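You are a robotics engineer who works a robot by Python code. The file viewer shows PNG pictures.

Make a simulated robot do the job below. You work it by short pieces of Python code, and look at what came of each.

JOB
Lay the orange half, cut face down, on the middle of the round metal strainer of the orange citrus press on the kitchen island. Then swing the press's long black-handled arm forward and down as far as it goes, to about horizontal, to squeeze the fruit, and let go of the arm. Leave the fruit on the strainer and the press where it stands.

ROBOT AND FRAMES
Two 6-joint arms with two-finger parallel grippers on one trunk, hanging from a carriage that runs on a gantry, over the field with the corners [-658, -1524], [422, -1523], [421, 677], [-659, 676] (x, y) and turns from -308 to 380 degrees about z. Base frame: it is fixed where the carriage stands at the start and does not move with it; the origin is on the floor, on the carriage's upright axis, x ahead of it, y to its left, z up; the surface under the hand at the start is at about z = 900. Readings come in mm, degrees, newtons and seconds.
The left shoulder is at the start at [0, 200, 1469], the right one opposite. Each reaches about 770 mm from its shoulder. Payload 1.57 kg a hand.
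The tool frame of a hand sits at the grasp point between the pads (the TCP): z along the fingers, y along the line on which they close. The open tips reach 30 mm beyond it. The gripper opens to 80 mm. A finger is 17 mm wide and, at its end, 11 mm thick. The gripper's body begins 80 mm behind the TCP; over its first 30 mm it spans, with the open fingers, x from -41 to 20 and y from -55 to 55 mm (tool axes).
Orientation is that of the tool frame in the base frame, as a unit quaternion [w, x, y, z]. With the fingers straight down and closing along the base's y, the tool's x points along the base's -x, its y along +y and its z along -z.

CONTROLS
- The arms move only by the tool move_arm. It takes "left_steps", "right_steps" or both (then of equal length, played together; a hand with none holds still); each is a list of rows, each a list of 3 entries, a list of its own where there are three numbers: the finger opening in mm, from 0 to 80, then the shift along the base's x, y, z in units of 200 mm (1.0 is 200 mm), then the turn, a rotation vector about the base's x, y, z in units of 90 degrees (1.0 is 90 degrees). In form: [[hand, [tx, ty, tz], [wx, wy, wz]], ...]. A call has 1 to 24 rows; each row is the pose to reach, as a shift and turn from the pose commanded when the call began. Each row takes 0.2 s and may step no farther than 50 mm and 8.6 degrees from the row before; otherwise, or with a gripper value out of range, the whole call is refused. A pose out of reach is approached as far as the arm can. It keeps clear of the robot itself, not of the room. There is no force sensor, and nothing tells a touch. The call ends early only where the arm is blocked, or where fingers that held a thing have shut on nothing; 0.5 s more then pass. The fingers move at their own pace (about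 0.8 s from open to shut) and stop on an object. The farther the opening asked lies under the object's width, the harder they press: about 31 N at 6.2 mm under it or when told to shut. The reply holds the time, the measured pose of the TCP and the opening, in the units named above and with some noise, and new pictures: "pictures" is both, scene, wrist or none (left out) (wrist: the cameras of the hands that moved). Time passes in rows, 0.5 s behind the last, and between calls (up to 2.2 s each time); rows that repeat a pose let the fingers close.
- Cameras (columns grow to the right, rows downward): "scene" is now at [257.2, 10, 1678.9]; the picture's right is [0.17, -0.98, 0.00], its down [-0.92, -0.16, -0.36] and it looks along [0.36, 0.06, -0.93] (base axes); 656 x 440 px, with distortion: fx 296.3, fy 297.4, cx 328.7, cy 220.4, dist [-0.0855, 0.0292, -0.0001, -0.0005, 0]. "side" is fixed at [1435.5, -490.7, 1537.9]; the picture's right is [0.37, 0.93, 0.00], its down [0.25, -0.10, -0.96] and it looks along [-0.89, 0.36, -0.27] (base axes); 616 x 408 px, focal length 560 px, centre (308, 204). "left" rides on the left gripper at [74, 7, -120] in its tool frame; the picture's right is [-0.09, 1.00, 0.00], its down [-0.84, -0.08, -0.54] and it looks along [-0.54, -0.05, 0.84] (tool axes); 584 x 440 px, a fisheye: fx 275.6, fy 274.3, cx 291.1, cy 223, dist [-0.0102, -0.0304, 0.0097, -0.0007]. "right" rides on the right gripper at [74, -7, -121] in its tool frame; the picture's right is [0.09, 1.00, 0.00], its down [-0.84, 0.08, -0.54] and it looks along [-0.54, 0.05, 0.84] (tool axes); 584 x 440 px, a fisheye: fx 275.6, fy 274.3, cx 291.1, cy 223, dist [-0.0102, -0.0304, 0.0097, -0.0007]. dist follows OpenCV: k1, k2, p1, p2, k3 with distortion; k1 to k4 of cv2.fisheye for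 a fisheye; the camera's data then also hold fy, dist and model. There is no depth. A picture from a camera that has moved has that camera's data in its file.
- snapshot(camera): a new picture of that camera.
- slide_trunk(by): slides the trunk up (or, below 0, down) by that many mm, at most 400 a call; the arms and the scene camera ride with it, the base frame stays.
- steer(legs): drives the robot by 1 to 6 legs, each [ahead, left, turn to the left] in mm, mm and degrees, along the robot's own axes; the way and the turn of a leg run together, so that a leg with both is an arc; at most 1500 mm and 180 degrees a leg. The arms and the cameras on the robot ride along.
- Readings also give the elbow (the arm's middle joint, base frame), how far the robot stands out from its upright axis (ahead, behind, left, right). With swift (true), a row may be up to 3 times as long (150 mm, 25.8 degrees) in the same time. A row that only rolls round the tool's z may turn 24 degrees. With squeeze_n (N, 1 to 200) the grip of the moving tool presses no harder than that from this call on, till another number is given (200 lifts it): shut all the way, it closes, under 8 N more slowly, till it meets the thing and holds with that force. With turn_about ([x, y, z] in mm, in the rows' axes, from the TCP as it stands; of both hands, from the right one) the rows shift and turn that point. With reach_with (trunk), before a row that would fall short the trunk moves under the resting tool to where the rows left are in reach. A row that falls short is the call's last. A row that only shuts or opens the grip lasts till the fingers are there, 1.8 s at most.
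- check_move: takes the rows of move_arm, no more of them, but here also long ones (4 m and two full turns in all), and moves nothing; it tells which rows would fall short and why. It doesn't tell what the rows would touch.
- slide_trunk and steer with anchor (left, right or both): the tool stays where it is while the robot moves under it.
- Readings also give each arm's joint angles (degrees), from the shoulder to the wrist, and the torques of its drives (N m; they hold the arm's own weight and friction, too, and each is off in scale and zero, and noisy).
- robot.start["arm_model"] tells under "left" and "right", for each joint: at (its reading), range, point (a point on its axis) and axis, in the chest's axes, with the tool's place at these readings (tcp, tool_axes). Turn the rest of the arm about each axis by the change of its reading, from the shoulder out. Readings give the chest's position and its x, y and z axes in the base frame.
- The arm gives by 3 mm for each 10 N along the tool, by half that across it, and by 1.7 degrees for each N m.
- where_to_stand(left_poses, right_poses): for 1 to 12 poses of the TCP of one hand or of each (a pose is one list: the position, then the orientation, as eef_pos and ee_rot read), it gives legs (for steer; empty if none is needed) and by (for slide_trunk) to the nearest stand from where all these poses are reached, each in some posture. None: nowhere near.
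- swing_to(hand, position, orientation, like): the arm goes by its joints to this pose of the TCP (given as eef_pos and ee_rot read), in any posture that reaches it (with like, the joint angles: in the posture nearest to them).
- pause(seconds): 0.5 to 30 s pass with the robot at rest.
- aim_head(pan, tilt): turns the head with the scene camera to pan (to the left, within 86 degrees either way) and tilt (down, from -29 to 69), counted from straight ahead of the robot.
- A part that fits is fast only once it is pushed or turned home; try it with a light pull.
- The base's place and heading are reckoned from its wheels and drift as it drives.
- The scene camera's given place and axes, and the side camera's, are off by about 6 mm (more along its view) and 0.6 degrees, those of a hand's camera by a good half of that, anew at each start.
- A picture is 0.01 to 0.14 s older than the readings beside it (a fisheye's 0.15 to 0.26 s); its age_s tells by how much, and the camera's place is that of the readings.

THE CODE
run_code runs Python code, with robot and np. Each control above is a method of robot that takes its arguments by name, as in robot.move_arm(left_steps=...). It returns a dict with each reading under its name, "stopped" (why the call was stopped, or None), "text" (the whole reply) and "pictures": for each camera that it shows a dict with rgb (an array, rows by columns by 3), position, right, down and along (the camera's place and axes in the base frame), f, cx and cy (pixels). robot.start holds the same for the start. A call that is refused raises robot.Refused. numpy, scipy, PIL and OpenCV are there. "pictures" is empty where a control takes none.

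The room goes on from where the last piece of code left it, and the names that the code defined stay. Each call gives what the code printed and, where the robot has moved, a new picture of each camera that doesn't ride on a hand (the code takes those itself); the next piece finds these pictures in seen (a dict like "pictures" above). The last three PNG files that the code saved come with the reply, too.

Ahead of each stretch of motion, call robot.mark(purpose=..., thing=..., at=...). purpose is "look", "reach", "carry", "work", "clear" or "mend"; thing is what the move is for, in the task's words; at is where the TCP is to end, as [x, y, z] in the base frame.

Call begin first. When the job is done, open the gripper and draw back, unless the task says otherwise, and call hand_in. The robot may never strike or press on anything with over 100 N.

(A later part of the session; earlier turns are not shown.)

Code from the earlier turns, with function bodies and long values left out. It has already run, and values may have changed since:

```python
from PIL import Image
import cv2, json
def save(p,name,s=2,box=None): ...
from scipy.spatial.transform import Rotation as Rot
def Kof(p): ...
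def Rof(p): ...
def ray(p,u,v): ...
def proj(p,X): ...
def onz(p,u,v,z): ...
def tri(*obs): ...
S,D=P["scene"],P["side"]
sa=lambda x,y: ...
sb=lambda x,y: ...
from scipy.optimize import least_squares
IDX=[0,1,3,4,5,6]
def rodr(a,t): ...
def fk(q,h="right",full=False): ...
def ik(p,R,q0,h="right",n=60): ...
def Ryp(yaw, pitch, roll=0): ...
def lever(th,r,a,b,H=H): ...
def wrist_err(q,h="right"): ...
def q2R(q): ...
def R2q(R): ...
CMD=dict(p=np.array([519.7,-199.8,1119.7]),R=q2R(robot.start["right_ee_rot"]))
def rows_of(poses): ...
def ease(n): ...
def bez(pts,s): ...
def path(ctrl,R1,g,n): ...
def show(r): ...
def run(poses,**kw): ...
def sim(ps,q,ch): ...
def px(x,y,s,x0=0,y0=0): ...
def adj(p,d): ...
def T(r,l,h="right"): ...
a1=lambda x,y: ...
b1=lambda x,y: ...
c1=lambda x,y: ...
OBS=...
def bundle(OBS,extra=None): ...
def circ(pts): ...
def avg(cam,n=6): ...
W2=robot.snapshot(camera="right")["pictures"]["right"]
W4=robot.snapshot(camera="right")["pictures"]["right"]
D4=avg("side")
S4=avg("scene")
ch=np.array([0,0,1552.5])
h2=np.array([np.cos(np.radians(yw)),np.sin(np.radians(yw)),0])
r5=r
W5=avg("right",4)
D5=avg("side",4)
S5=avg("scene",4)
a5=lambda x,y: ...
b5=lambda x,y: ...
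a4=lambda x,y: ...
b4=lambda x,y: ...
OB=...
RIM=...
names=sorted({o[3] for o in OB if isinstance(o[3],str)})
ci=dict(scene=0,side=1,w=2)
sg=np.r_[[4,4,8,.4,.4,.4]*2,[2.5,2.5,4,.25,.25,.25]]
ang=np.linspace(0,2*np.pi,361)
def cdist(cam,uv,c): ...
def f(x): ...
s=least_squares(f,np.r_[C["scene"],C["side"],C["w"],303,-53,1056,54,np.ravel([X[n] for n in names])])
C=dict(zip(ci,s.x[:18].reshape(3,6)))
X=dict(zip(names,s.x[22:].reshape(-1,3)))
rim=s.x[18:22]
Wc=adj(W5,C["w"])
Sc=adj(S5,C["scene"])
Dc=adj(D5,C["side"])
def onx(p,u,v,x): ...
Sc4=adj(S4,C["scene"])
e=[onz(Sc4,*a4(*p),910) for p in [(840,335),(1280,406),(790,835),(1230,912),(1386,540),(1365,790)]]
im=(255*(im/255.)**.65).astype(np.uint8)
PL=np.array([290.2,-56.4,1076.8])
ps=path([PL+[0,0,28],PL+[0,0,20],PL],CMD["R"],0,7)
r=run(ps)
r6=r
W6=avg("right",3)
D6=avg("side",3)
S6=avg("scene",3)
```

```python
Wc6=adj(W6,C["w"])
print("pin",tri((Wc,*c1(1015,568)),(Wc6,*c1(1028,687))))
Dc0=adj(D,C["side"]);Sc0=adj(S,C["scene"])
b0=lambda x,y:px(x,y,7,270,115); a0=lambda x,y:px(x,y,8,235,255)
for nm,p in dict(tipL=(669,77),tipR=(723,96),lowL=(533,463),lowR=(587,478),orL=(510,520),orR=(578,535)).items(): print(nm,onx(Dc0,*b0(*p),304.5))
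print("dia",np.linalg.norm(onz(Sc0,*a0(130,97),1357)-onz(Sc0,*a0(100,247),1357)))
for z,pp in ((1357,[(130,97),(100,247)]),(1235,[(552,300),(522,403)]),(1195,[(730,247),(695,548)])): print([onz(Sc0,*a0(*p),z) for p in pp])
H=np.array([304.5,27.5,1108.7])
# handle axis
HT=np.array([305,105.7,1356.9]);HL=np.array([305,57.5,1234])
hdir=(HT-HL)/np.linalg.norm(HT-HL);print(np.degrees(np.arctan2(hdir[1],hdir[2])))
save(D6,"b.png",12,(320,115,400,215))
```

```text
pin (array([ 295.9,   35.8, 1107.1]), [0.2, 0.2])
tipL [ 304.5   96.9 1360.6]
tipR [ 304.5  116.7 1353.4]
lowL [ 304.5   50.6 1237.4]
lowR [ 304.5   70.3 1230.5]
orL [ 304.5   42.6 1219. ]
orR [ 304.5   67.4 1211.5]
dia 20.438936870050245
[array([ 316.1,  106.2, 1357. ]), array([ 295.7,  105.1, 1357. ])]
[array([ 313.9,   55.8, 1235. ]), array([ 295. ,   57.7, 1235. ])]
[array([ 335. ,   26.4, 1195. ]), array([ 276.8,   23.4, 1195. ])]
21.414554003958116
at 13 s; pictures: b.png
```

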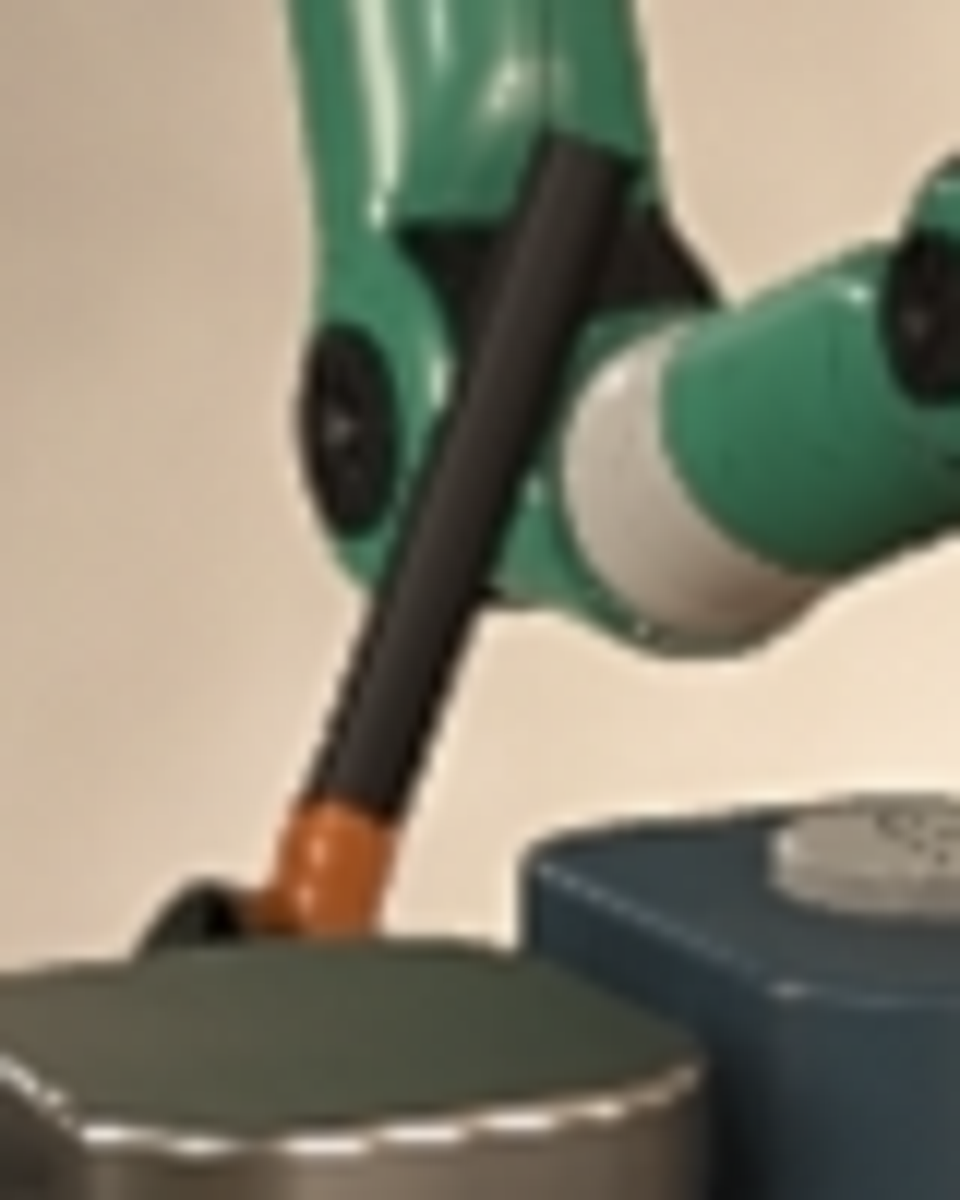

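```python
H=np.array([304.8,28,1108.6]);HT=np.array([305.3,106,1357]);HL=np.array([305,59.8,1234])
hdir=(HT-HL)/np.linalg.norm(HT-HL)
GP=HT-hdir*45;print(GP,np.linalg.norm(GP-H))
def gripR(a,b):
    rad=hdir*[0,1,1];rad/=np.linalg.norm(rad);tan=np.array([0,-rad[2],rad[1]]);a,b=np.radians([a,b])
    f=np.array([1.,0,0])*np.cos(b)+tan*np.sin(b); z=f*np.cos(a)-rad*np.sin(a); x=-rad*np.cos(a)-f*np.sin(a)
    return np.c_[x,np.cross(z,x),z]
def arc(phi,p0,R0):
    Rx=Rot.from_euler("x",phi,degrees=True).as_matrix(); return H+Rx@(p0-H),Rx@R0
for a,b in ((0,0),(-8,0),(-12,0),(-8,10)):
    RL=gripR(a,b);PG=GP+RL[:,2]*5;print(a,b)
    sim([(PG-RL[:,2]*65,RL,0)]+[(*arc(ph,PG,RL),0) for ph in (0,25,50,70,85,95,105,110)],[-75,7,105,90,70,-120],ch)
```

```text
[ 305.2   90.2 1314.9] 215.4413894374122
0 0
[ 245.   90. 1315.] [ -86.     5.2  107.7   91.6   86.3 -133.6] 0.0 elbow [   4. -139. 1254.] wrist [  20.   90. 1315.]
[ 310.   90. 1315.] [ -73.6    7.3  105.    96.4   74.9 -133.8] 0.0 elbow [  20. -131. 1256.] wrist [  85.   90. 1315.]
[ 310.   -3. 1322.] [ -66.6   -8.4  124.6  100.8   69.1 -113.8] 0.0 elbow [  -4. -210. 1248.] wrist [  85.   -3. 1322.]
[ 310.  -90. 1289.] [-52.1 -24.9 129.1 100.8  53.4 -78.3] 0.0 elbow [ -60. -276. 1264.] wrist [  85.  -90. 1289.]
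[ 310. -145. 1238.] [-32.8 -32.1 120.3  87.3  32.9 -37.4] 0.0 elbow [-111. -271. 1278.] wrist [  85. -145. 1237.]
[ 310. -172. 1189.] [-17.9 -31.7 107.8  53.5  22.5  13.1] 0.0 elbow [-124. -240. 1277.] wrist [  85. -172. 1188.]
[ 310. -183. 1153.] [-11.1 -29.2  97.1  27.6  24.6  49. ] 0.0 elbow [-116. -222. 1272.] wrist [  85. -183. 1153.]
[ 310. -187. 1115.] [ -8.2 -25.2  84.4  15.8  31.7  70.9] 0.0 elbow [ -98. -214. 1264.] wrist [  85. -187. 1115.]
[ 310. -187. 1096.] [ -8.4 -22.7  77.2  14.2  36.3  77.9] 0.0 elbow [ -85. -212. 1260.] wrist [  85. -187. 1096.]
-8 0
[ 246.   87. 1307.] [ -85.2    1.4  103.3   84.6   80.8 -124.5] 0.0 elbow [   3. -159. 1251.] wrist [  23.   76. 1278.]
[ 310.   90. 1316.] [ -72.6    4.5  101.6   88.1   68.6 -125.2] 0.0 elbow [  17. -145. 1253.] wrist [  87.   79. 1286.]
[ 310.   -3. 1323.] [ -66.3   -9.3  117.9   89.5   65.7 -102.3] 0.0 elbow [  -6. -214. 1248.] wrist [  87.   -0. 1291.]
[ 310.  -90. 1289.] [-54.9 -22.6 121.2  87.1  58.3 -66.2] 0.0 elbow [ -49. -269. 1260.] wrist [  87.  -75. 1262.]
[ 310. -145. 1238.] [-41.9 -28.3 113.7  78.9  48.9 -29.5] 0.0 elbow [ -85. -276. 1270.] wrist [  87. -121. 1218.]
[ 310. -173. 1189.] [-32.3 -28.3 102.9  67.5  43.4   1.5] 0.0 elbow [ -97. -261. 1270.] wrist [  87. -144. 1175.]
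[ 310. -184. 1153.] [-27.9 -26.4  93.6  58.9  42.7  22.4] 0.0 elbow [ -93. -249. 1266.] wrist [  87. -153. 1144.]
[ 310. -188. 1115.] [-26.1 -23.1  82.5  52.2  45.1  41.6] 0.0 elbow [ -79. -238. 1261.] wrist [  87. -157. 1112.]
[ 310. -188. 1096.] [-26.3 -20.9  76.1  50.   47.3  50.4] 0.0 elbow [ -69. -234. 1258.] wrist [  87. -156. 1096.]
-12 0
[ 247.   86. 1303.] [ -84.4   -0.1  100.5   80.6   78.4 -119.5] 0.0 elbow [   3. -167. 1250.] wrist [  26.   69. 1259.]
[ 310.   91. 1316.] [ -71.8    3.4   99.5   83.3   65.8 -120.2] 0.0 elbow [  16. -151. 1252.] wrist [  90.   74. 1272.]
[ 310.   -3. 1323.] [-65.8  -9.4 114.2  83.6  64.7 -96.4] 0.0 elbow [  -7. -214. 1248.] wrist [  90.    1. 1276.]
[ 310.  -91. 1290.] [-55.7 -21.  117.   81.3  61.1 -61.1] 0.0 elbow [ -44. -264. 1258.] wrist [  90.  -68. 1249.]
[ 310. -145. 1238.] [-44.9 -26.1 110.   76.3  55.7 -27.1] 0.0 elbow [ -73. -272. 1266.] wrist [  90. -110. 1208.]
[ 310. -173. 1189.] [-37.4 -26.1 100.1  70.   52.2  -0.2] 0.0 elbow [ -82. -262. 1266.] wrist [  90. -131. 1169.]
[ 310. -184. 1153.] [-34.  -24.4  91.4  65.5  51.6  17.7] 0.0 elbow [ -78. -253. 1263.] wrist [  90. -139. 1140.]
[ 310. -188. 1115.] [-32.7 -21.3  81.1  61.8  52.8  35. ] 0.0 elbow [ -67. -242. 1258.] wrist [  90. -142. 1111.]
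[ 310. -188. 1096.] [-32.9 -19.3  75.1  60.5  54.2  43.3] 0.0 elbow [ -58. -237. 1256.] wrist [  90. -141. 1096.]
-8 10
[ 247.   97. 1303.] [ -85.1   10.    88.2   78.9   90.1 -119. ] 0.0 elbow [   7. -115. 1260.] wrist [  27.  122. 1260.]
[ 310.   90. 1316.] [ -73.9   10.9   90.    80.8   78.7 -119.7] 0.0 elbow [  25. -113. 1261.] wrist [  91.  115. 1273.]
[ 310.   -4. 1322.] [ -69.    -2.4  111.6   86.5   77.9 -103.8] 0.0 elbow [   7. -180. 1249.] wrist [  91.   37. 1294.]
[ 310.  -91. 1289.] [-60.1 -16.5 121.4  92.5  72.7 -76. ] 0.0 elbow [ -27. -246. 1253.] wrist [  91.  -42. 1281.]
[ 310. -146. 1237.] [-48.6 -25.4 119.1  94.6  61.4 -47. ] 0.0 elbow [ -66. -274. 1265.] wrist [  91.  -97. 1246.]
[ 310. -173. 1188.] [-38.3 -28.3 111.6  91.5  49.5 -22.7] 0.0 elbow [ -90. -270. 1270.] wrist [  91. -128. 1209.]
[ 310. -184. 1152.] [-31.9 -28.1 104.2  85.6  42.1  -4.4] 0.0 elbow [ -96. -259. 1270.] wrist [  91. -143. 1181.]
[ 310. -188. 1114.] [-27.1 -26.5  95.2  76.2  36.9  16.6] 0.0 elbow [ -93. -247. 1266.] wrist [  91. -153. 1150.]
[ 310. -188. 1096.] [-25.6 -25.1  90.   70.6  35.6  27.9] 0.0 elbow [ -88. -242. 1264.] wrist [  91. -156. 1134.]
at 13 s; pictures: none, as the robot has not moved
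```

```python
GP=HT-hdir*50
RL=gripR(-9,-3);PG=GP+RL[:,2]*5;PRE=PG-RL[:,2]*62
qB,e=ik(PRE-ch,RL,[-85,1,103,85,80,-124]);print(qB,e)
Rp=CMD["R"];P0=CMD["p"].copy()
UP=P0+[0,0,26]-h2*10
qA,e=ik(UP-ch,Rp,np.array(r6["right_joint angles"])[IDX]);print(qA)
def solve3(p,qw,q3):
    s=least_squares(lambda x:fk(np.r_[x,qw])[0]+ch-p,q3);return s.x
def trans(n):
    out=[];q3=qA[:3]
    t=np.arange(1,n+1)/n; v=np.minimum(1,np.minimum(0.45+t*4,(1.04-t)*5)); ss=np.cumsum(v)/v.sum()
    for s in ss:
        p=bez([UP,UP-h2*75+[0,0,25],[225,10,1240],[218,82,1298],PRE],s)
        u=np.clip((s-0.1)/0.9,0,1); u=0.5*u+0.5*u*u*(3-2*u)
        qw=qA[3:]+(qB[3:]-qA[3:])*np.array([u,s,u])
        q3=solve3(p,qw,q3);R=Rot.from_matrix(fk(np.r_[q3,qw])[1]).as_matrix()
        out.append((p,R,72 if s<0.3 else 55,np.r_[q3,qw]))
    return out
tr=trans(19);Rl=Rp
for p,R,g,q in tr:
    z=R[:,2];print(p.round(),q.round(),"yaw,pitch",np.degrees([np.arctan2(z[1],z[0]),-np.arcsin(z[2])]).round(),"step",round(np.degrees(Rot.from_matrix(R@Rl.T).magnitude()),1),"tips",(p+R@[0,g/2+11,30]).round(),(p+R@[0,-g/2-11,30]).round());Rl=R
rel=[(P0+[0,0,-.8],Rp,71.5)]
ps=[(P0+[0,0,5],Rp,71.5),(P0+[0,0,15]-h2*3,Rp,71.5),(UP,Rp,71.5)]+[(p,R,71.5 if g==72 else g) for p,R,g,q in tr]
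print(robot.check_move(right_steps=rows_of(ps))["text"])
```

```text
[ -84.    -1.8  106.    85.6   76.7 -123.7] 0.0010560819596986547
[-40.1 -23.1 118.  -24.9 -50.4  33.2]
[ 270.  -61. 1107.] [-40. -27. 119. -25. -45.  33.] yaw,pitch [18. 38.] step 3.2 tips [ 279.   -9. 1090.] [ 306.  -99. 1088.]
[ 258.  -61. 1116.] [-40. -30. 121. -25. -39.  33.] yaw,pitch [21. 34.] step 4.4 tips [ 266.   -8. 1101.] [ 297.  -96. 1097.]
[ 248.  -58. 1128.] [-38. -34. 122. -21. -31.  28.] yaw,pitch [26. 31.] step 5.6 tips [ 252.   -4. 1115.] [ 290.  -89. 1110.]
[ 240.  -51. 1142.] [-37. -36. 123. -16. -24.  21.] yaw,pitch [30. 26.] step 6.1 tips [ 241.    3. 1130.] [ 285.  -79. 1126.]
[ 234.  -43. 1157.] [-36. -38. 123. -10. -16.  11.] yaw,pitch [33. 21.] step 6.6 tips [ 232.   12. 1147.] [ 282.  -67. 1145.]
[ 229.  -32. 1173.] [-36. -38. 122.  -2.  -9.   1.] yaw,pitch [36. 16.] step 7.2 tips [ 230.   16. 1164.] [ 275.  -46. 1166.]
[ 226.  -20. 1190.] [-38. -38. 120.   6.  -1. -10.] yaw,pitch [39.  9.] step 7.6 tips [ 225.   29. 1182.] [ 274.  -31. 1188.]
[ 225.   -6. 1207.] [-42. -37. 118.  14.   6. -23.] yaw,pitch [40.  3.] step 7.6 tips [ 223.   42. 1199.] [ 272.  -16. 1211.]
[ 224.    7. 1223.] [-47. -35. 115.  23.  14. -35.] yaw,pitch [41. -3.] step 7.3 tips [ 222.   55. 1216.] [ 271.   -2. 1233.]
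[ 224.   21. 1238.] [-52. -32. 113.  32.  21. -48.] yaw,pitch [41. -8.] step 6.6 tips [ 223.   69. 1232.] [ 270.   11. 1253.]
[ 225.   34. 1253.] [-59. -29. 110.  41.  29. -61.] yaw,pitch [ 40. -13.] step 5.7 tips [ 226.   82. 1247.] [ 269.   23. 1272.]
[ 226.   46. 1266.] [-65. -26. 109.  50.  36. -73.] yaw,pitch [ 37. -16.] step 5.1 tips [ 231.   95. 1261.] [ 268.   33. 1287.]
[ 229.   57. 1277.] [-71. -22. 108.  59.  44. -85.] yaw,pitch [ 33. -18.] step 4.9 tips [ 237.  105. 1272.] [ 268.   40. 1300.]
[ 232.   67. 1286.] [-76. -18. 107.  66.  51. -96.] yaw,pitch [ 27. -18.] step 5.4 tips [ 244.  114. 1282.] [ 269.   46. 1309.]
[ 235.   74. 1294.] [ -80.  -14.  107.   73.   59. -106.] yaw,pitch [ 21. -16.] step 6.1 tips [ 253.  120. 1288.] [ 272.   50. 1316.]
[ 240.   80. 1299.] [ -83.   -9.  107.   79.   66. -115.] yaw,pitch [ 15. -13.] step 6.8 tips [ 262.  123. 1292.] [ 275.   52. 1320.]
[ 244.   82. 1302.] [ -84.   -5.  107.   83.   72. -120.] yaw,pitch [ 10. -10.] step 5.5 tips [ 269.  123. 1293.] [ 278.   51. 1321.]
[ 248.   82. 1303.] [ -84.   -3.  106.   85.   75. -123.] yaw,pitch [ 7. -8.] step 3.7 tips [ 274.  122. 1293.] [ 280.   50. 1320.]
[ 249.   83. 1303.] [ -84.   -2.  106.   86.   77. -124.] yaw,pitch [ 6. -7.] step 1.6 tips [ 277.  122. 1293.] [ 281.   50. 1320.]
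every row is in reach
at 13 s; pictures: scene, side
```

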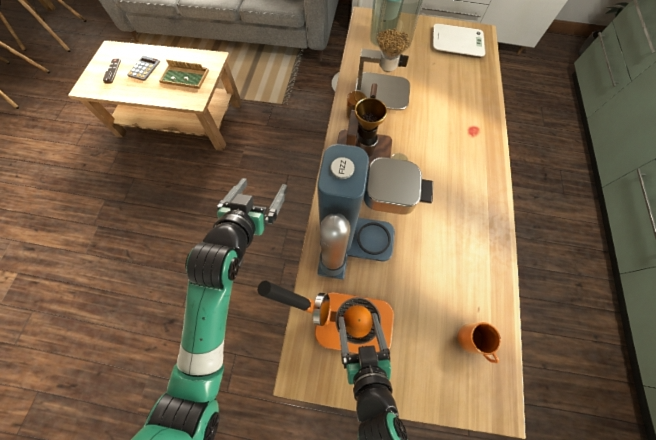

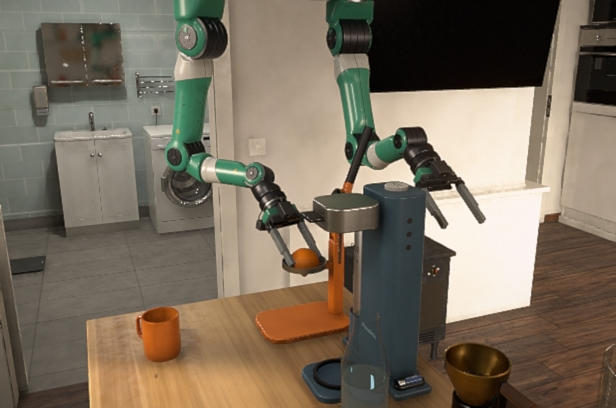

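```python
robot.mark(purpose="clear",thing="orange half",at=UP.tolist())
ps=[(P0,Rp,72),(P0+[0,0,3],Rp,72),(P0+[0,0,10]-h2*1,Rp,72),(P0+[0,0,19]-h2*4,Rp,72),(UP,Rp,72)]
r=run(ps); r7=r
W7=avg("right",3);D7=avg("side",3);S7=avg("scene",3)
save(W7,"c.png",2.5); save(S7,"a.png",7,(260,265,410,385))
```

```text
stopped None
clock 19.4
right_eef_pos [281.0, -57.6, 1103.5]
right_ee_rot [0.418, -0.117, 0.899, 0.054]
right_opening 71.6
right_joint angles [-40.3, -22.9, 0.0, 118.0, -25.0, -50.9, 33.3]
right_joint torques [0.0, 0.86, -0.71, 4.7, -0.36, 0.8, 0.07]
chest position [-0.1, 0.9, 1553.5]
cmd [ 280.5  -59.  1102.8] rot err [-0.1  0.1 -0.2]
at 19 s; pictures: scene, side, c.png, a.png
```

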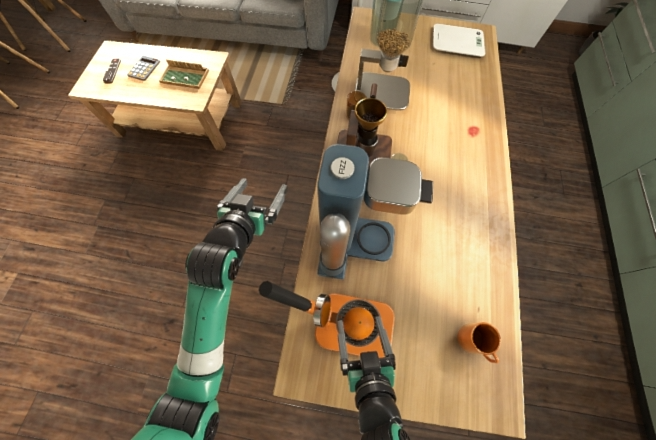

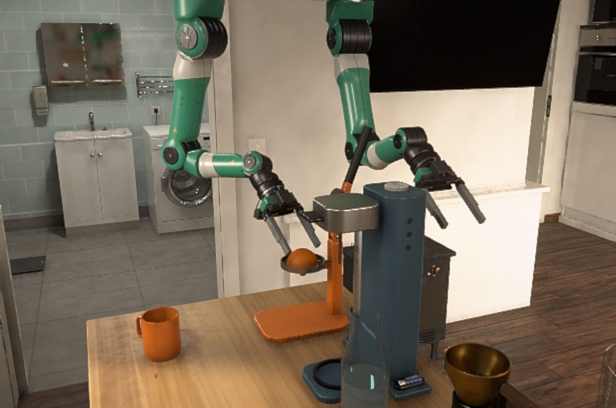

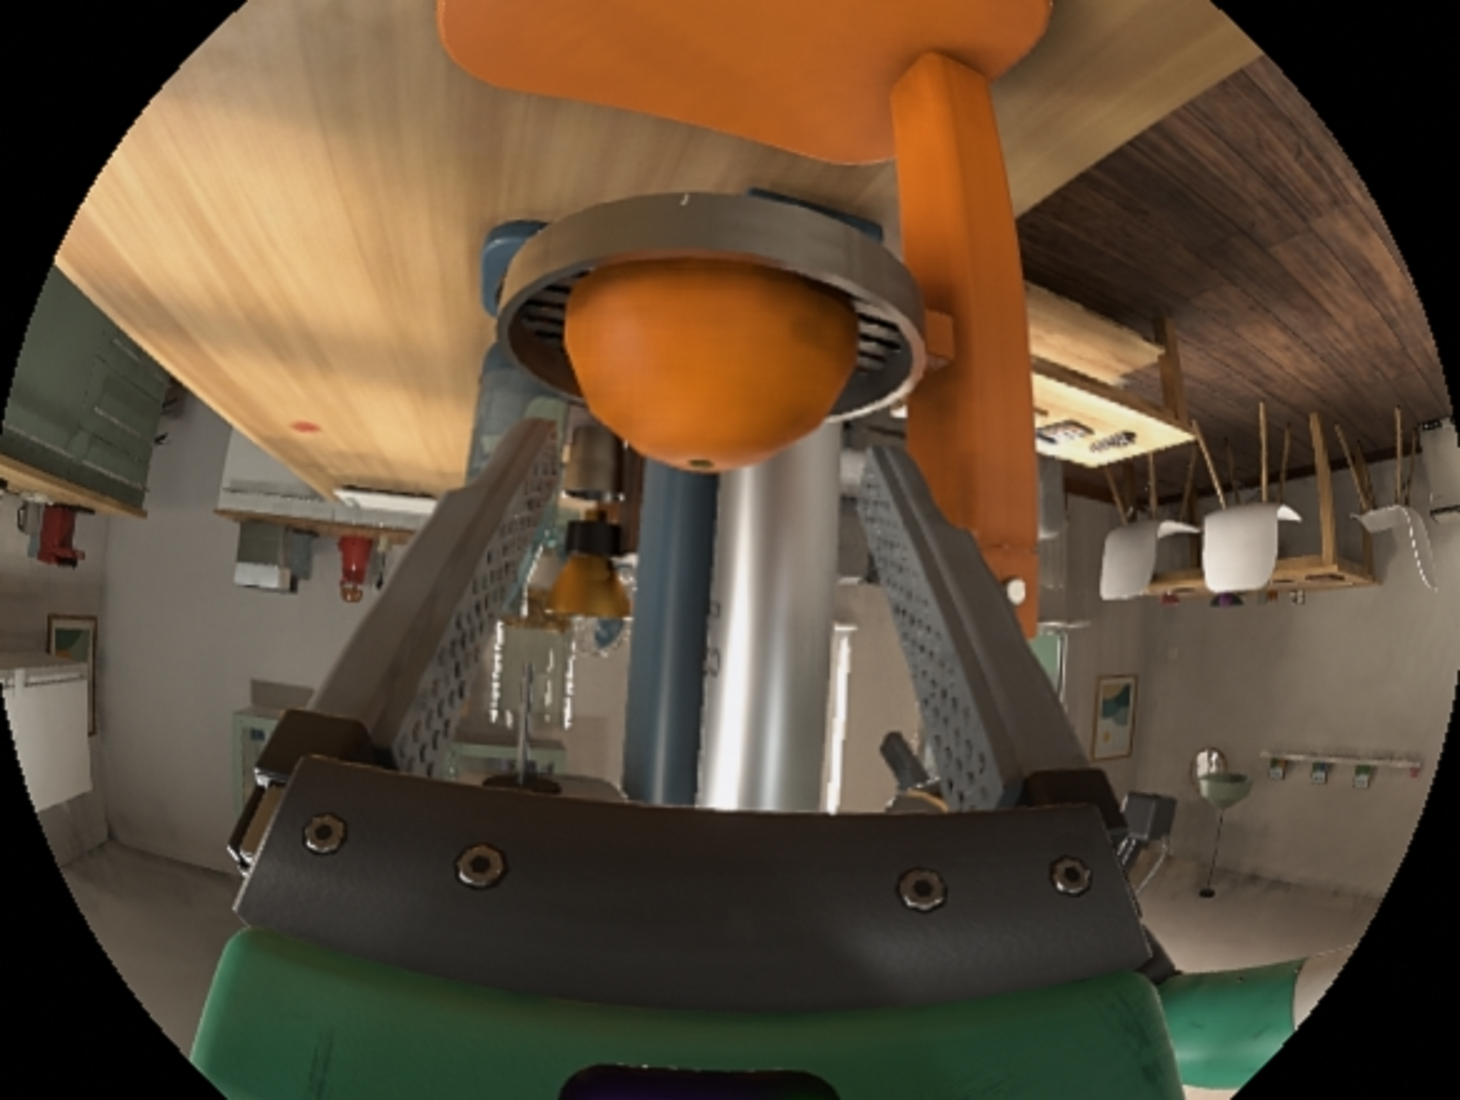

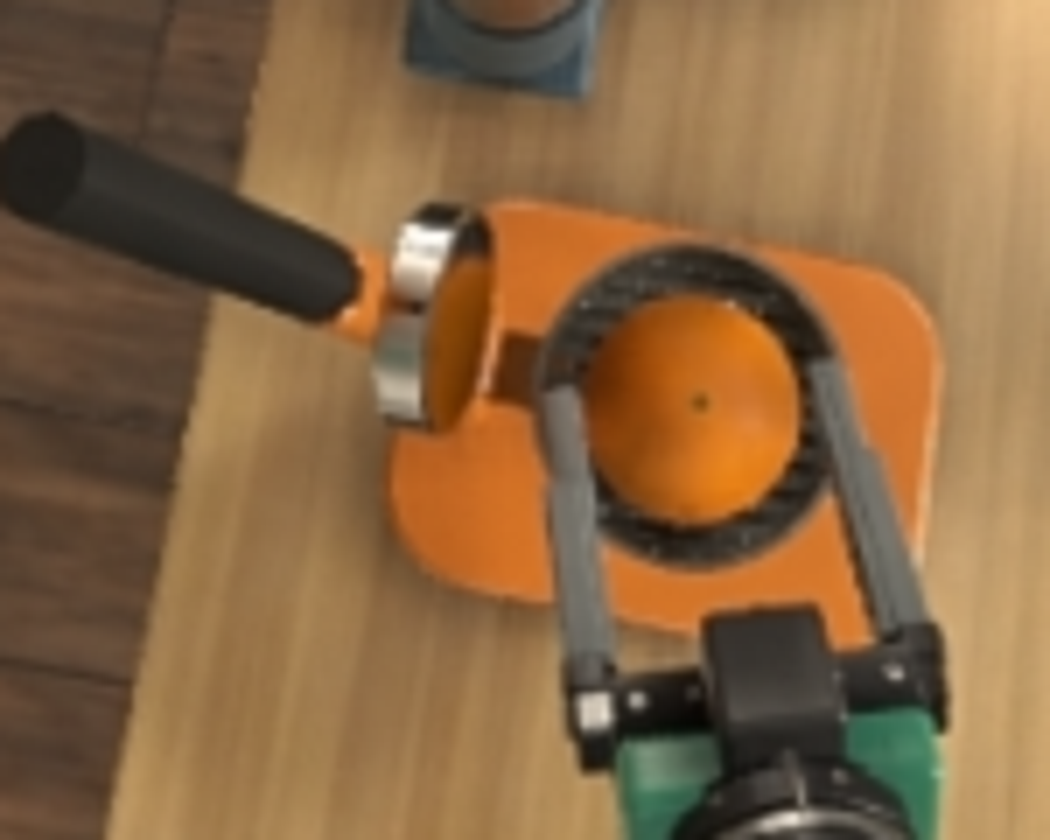

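```python
S7=avg("scene",6);D7=avg("side",6)
save(S7,"a.png",9,(240,255,410,365)); 
a=cv2.resize(D6["rgb"][115:350,245:385],None,fx=5,fy=5,interpolation=cv2.INTER_CUBIC);b=cv2.resize(D7["rgb"][115:350,245:385],None,fx=5,fy=5,interpolation=cv2.INTER_CUBIC)
Image.fromarray(np.hstack([a,b])).save("b.png")
def shift(A,B,u,v,w=6,s=8):
    g=lambda I,m:cv2.resize(I["rgb"][v-m:v+m+1,u-m:u+m+1],None,fx=s,fy=s,interpolation=cv2.INTER_CUBIC)
    m=cv2.matchTemplate(g(B,w+5),g(A,w),cv2.TM_CCOEFF_NORMED);_,mx,_,l=cv2.minMaxLoc(m);return np.array(l)/s-5,round(mx,3)
Sc7=adj(S7,C["scene"]);Dc7=adj(D7,C["side"])
for nm,u,v,z in [("tip",264,288,1357),("plunger",320,298,1200),("baseFR",389,304,910),("baseNL",320,343,910),("soda",333,272,930)]:
    d,m=shift(S6,S7,u,v);print(nm,d,m,onz(Sc7,u,v,z),onz(Sc7,u+d[0],v+d[1],z)-onz(Sc7,u,v,z))
for nm,u,v in [("tip",369,129),("low",349,183),("baseL",259,317),("baseF",274,339),("colbot",333,311),("mug",160,315)]:
    print(nm,shift(D6,D7,u,v))
```

```text
tip [1.4 0.4] 0.982 [ 305.5  105.7 1357. ] [-0.2 -1.9  0. ]
plunger [1.1 1.4] 0.985 [ 322.6   35.2 1200. ] [-2.1 -2.5  0. ]
baseFR [0.9 2.4] 0.983 [ 369.5 -147.5  910. ] [-6.1 -3.1  0. ]
baseNL [-0.1  1. ] 0.991 [237.8  25.7 910. ] [-2.5 -0.1  0. ]
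soda [0. 0.] 0.988 [429.3  21.6 930. ] [0. 0. 0.]
tip (array([-0.1, -0.1]), 0.978)
low (array([-1. , -0.2]), 0.995)
baseL (array([-1.4, -1.2]), 0.898)
baseF (array([-2., -1.]), 0.969)
colbot (array([-1.5, -0.8]), 0.945)
mug (array([0.1, 0. ]), 0.975)
at 19 s; pictures: a.png, b.png
```

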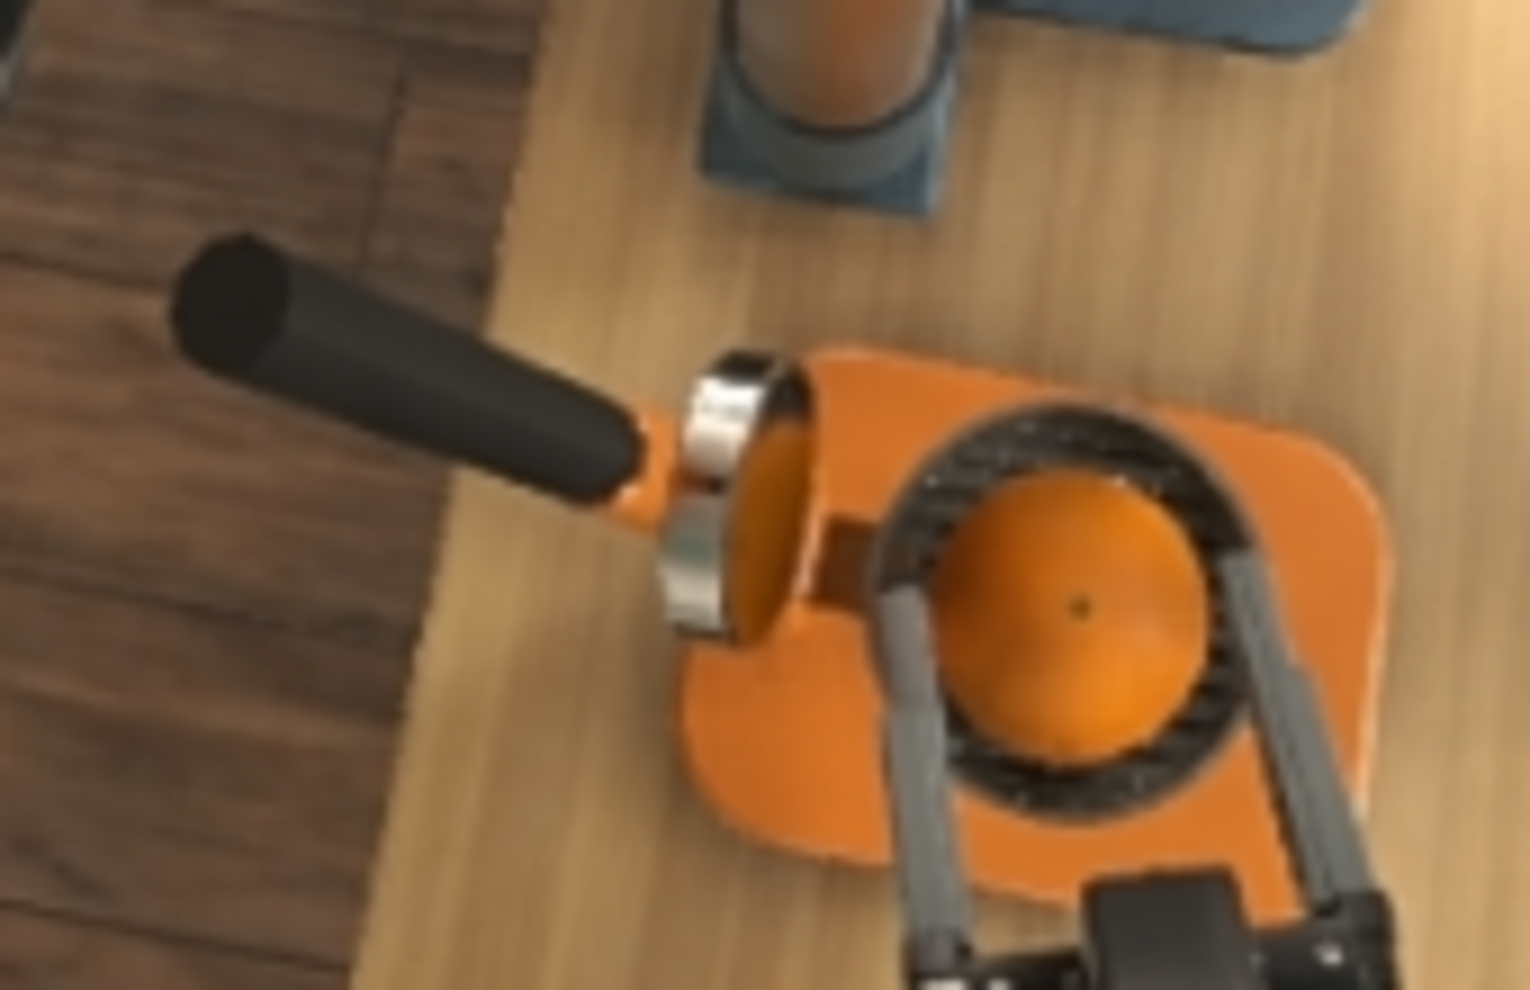

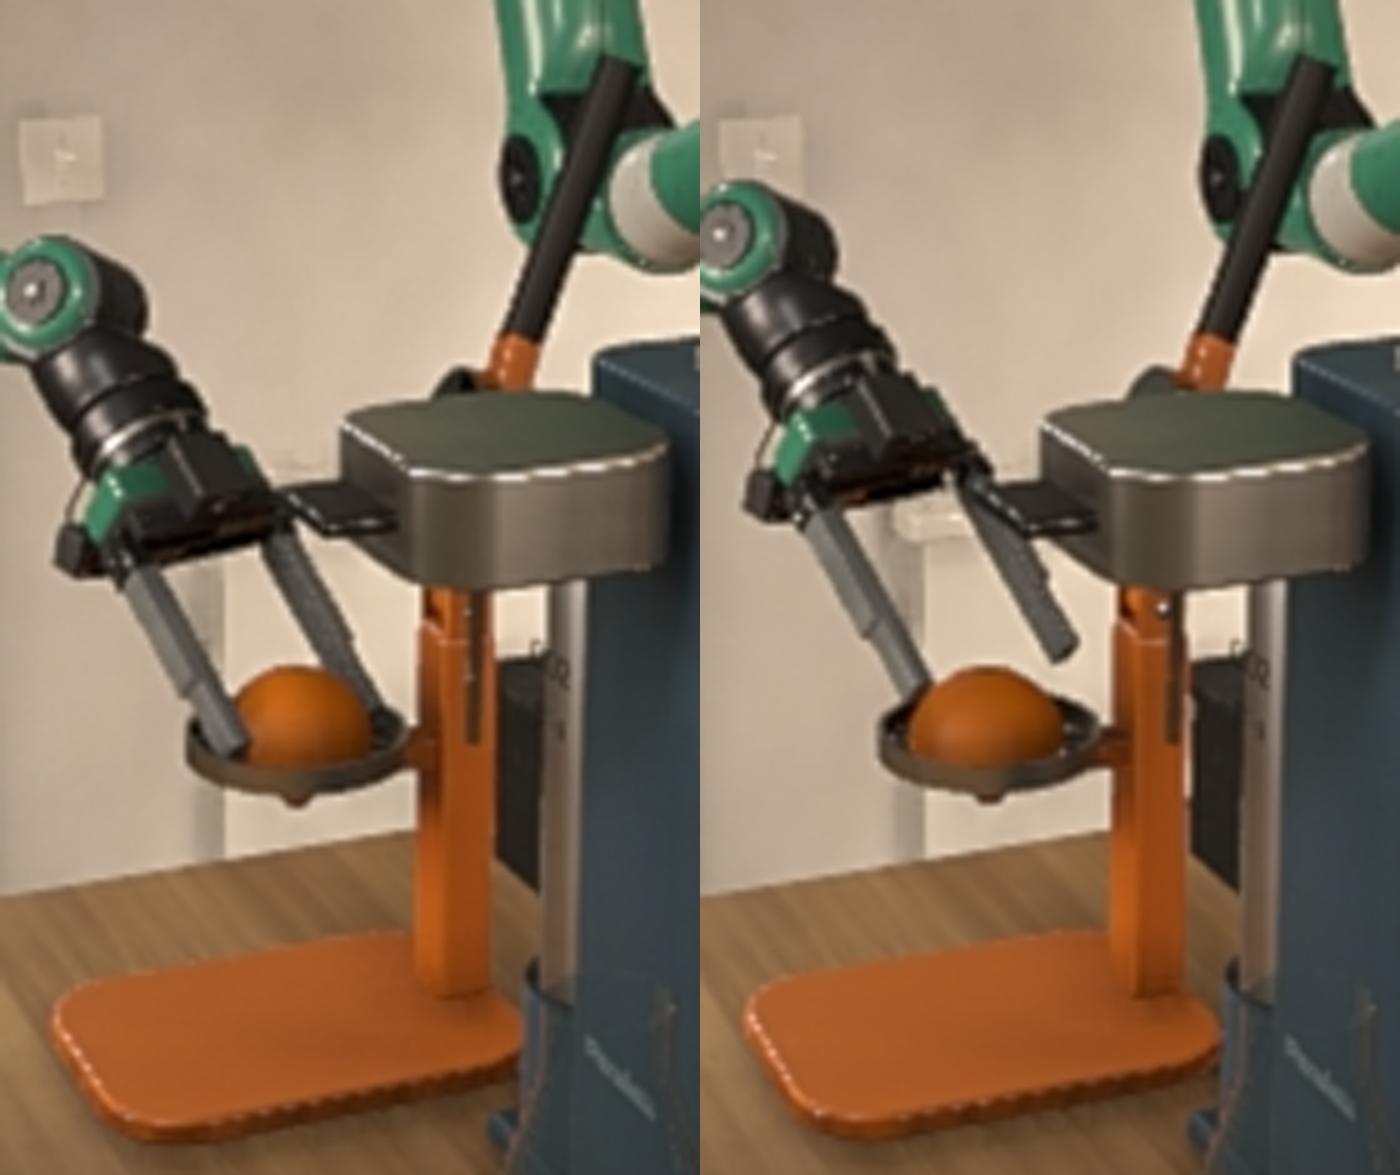

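```python
YAW=-1.8;RZ=Rot.from_euler("z",YAW,degrees=True).as_matrix();AX=RZ@[1,0,0]
H=np.array([302.5,26.2,1108.6]);HT=np.array([305,104.1,1357]);HL=np.array([303.6,57.9,1234]);hdir=(HT-HL)/np.linalg.norm(HT-HL)
def arc(phi,p0,R0):
    Rx=Rot.from_rotvec(AX*np.radians(phi)).as_matrix(); return H+Rx@(p0-H),Rx@R0
GP=HT-hdir*50
RL=RZ@gripR(-9,-3);PG=GP+RL[:,2]*5;PRE=PG-RL[:,2]*62
qB,e=ik(PRE-ch,RL,[-85,1,103,85,80,-124]);print(qB,e)
def trans(n):
    out=[];q3=qA[:3]
    t=np.arange(1,n+1)/n; v=np.minimum(1,np.minimum(0.25+t*4.5,(1.04-t)*5)); ss=np.cumsum(v)/v.sum()
    for s in ss:
        p=bez([UP,UP-h2*85+[0,0,25],[205,18,1240],[212,82,1298],PRE],s)
        u=np.clip((s-0.1)/0.9,0,1); u=0.5*u+0.5*u*u*(3-2*u)
        qw=qA[3:]+(qB[3:]-qA[3:])*np.array([u,s,u])
        q3=solve3(p,qw,q3);R=Rot.from_matrix(fk(np.r_[q3,qw])[1]).as_matrix()
        out.append((p,R,72 if s<0.15 else 50,np.r_[q3,qw]))
    return out
tr=trans(20);Rl=Rp;mx=0
for p,R,g,q in tr:
    z=R[:,2];st=np.degrees(Rot.from_matrix(R@Rl.T).magnitude());mx=max(mx,st);print(p.round(),q.round(),"step",round(st,1),"tips",(p+R@[0,g/2+11,30]).round(),(p+R@[0,-g/2-11,30]).round());Rl=R
ps=[t[:3] for t in tr]
txt=robot.check_move(right_steps=rows_of(ps))["text"];print(txt)
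if txt.startswith("every") and mx<8.55:
    robot.mark(purpose="reach",thing="black handle of the press's arm",at=PG.tolist())
    r=run(ps); r8=r
    W8=avg("right",3);D8=avg("side",3);S8=avg("scene",3)
    save(W8,"c.png",2.5); save(S8,"a.png",6,(170,240,410,440));save(D8,"b.png",6,(200,60,440,290))
```

```text
[ -84.5   -0.5  104.6   85.1   78.9 -123.7] 6.899011670094807e-05
[ 272.  -61. 1106.] [-40. -26. 119. -25. -47.  33.] step 2.3 tips [ 281.   -9. 1088.] [ 308.  -99. 1087.]
[ 261.  -62. 1112.] [-40. -29. 121. -25. -42.  33.] step 3.5 tips [ 268.   -9. 1095.] [ 299.  -98. 1093.]
[ 248.  -60. 1122.] [-40. -33. 122. -24. -35.  31.] step 4.9 tips [ 253.   -6. 1107.] [ 289.  -93. 1103.]
[ 237.  -55. 1134.] [-38. -36. 123. -19. -27.  25.] step 5.9 tips [ 244.  -10. 1121.] [ 277.  -74. 1118.]
[ 228.  -47. 1148.] [-37. -38. 123. -13. -20.  17.] step 6.3 tips [ 233.   -2. 1137.] [ 270.  -63. 1135.]
[ 222.  -37. 1164.] [-37. -40. 123.  -7. -13.   7.] step 6.8 tips [ 224.    9. 1154.] [ 266.  -50. 1154.]
[ 217.  -26. 1180.] [-39. -40. 122.   1.  -5.  -3.] step 7.3 tips [ 217.   20. 1171.] [ 263.  -35. 1175.]
[ 214.  -13. 1196.] [-41. -39. 120.   9.   2. -15.] step 7.6 tips [ 213.   33. 1189.] [ 261.  -20. 1196.]
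[ 213.    0. 1212.] [-45. -38. 117.  17.  10. -27.] step 7.5 tips [ 211.   47. 1206.] [ 259.   -5. 1218.]
[ 213.   14. 1228.] [-51. -35. 114.  26.  17. -39.] step 7.0 tips [ 211.   60. 1222.] [ 258.    8. 1239.]
[ 213.   27. 1243.] [-57. -32. 112.  35.  25. -52.] step 6.3 tips [ 213.   74. 1237.] [ 257.   20. 1258.]
[ 215.   39. 1256.] [-63. -29. 110.  43.  32. -64.] step 5.6 tips [ 218.   86. 1252.] [ 257.   31. 1275.]
[ 218.   51. 1268.] [-69. -25. 108.  52.  39. -76.] step 5.1 tips [ 224.   97. 1265.] [ 258.   39. 1290.]
[ 222.   61. 1279.] [-74. -22. 107.  60.  47. -88.] step 5.3 tips [ 232.  107. 1276.] [ 260.   46. 1302.]
[ 226.   69. 1288.] [-79. -17. 107.  67.  54. -98.] step 5.8 tips [ 241.  114. 1284.] [ 263.   50. 1310.]
[ 232.   76. 1295.] [ -82.  -13.  107.   74.   62. -108.] step 6.6 tips [ 251.  118. 1290.] [ 267.   53. 1316.]
[ 238.   80. 1299.] [ -84.   -8.  106.   79.   69. -115.] step 7.0 tips [ 261.  120. 1293.] [ 271.   54. 1319.]
[ 243.   82. 1302.] [ -84.   -4.  106.   83.   74. -120.] step 5.6 tips [ 269.  120. 1294.] [ 275.   53. 1320.]
[ 246.   82. 1303.] [ -85.   -2.  105.   84.   77. -123.] step 3.7 tips [ 275.  119. 1294.] [ 277.   52. 1320.]
[ 248.   82. 1303.] [ -84.   -1.  105.   85.   79. -124.] step 1.7 tips [ 277.  118. 1294.] [ 279.   51. 1319.]
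every row is in reach
stopped None
clock 23.9
right_eef_pos [248.8, 82.0, 1302.1]
right_ee_rot [0.745, -0.143, 0.643, -0.109]
right_opening 51.4
right_joint angles [-84.6, -0.6, 0.0, 104.3, 84.8, 78.9, -123.4]
right_joint torques [-0.12, 5.72, -0.52, 4.16, -0.9, -0.13, 0.05]
chest position [-0.1, 0.9, 1553.9]
cmd [ 248.1   82.4 1302.9] rot err [-0.1 -0.3  0. ]
at 24 s; pictures: scene, side, c.png, a.png, b.png
```

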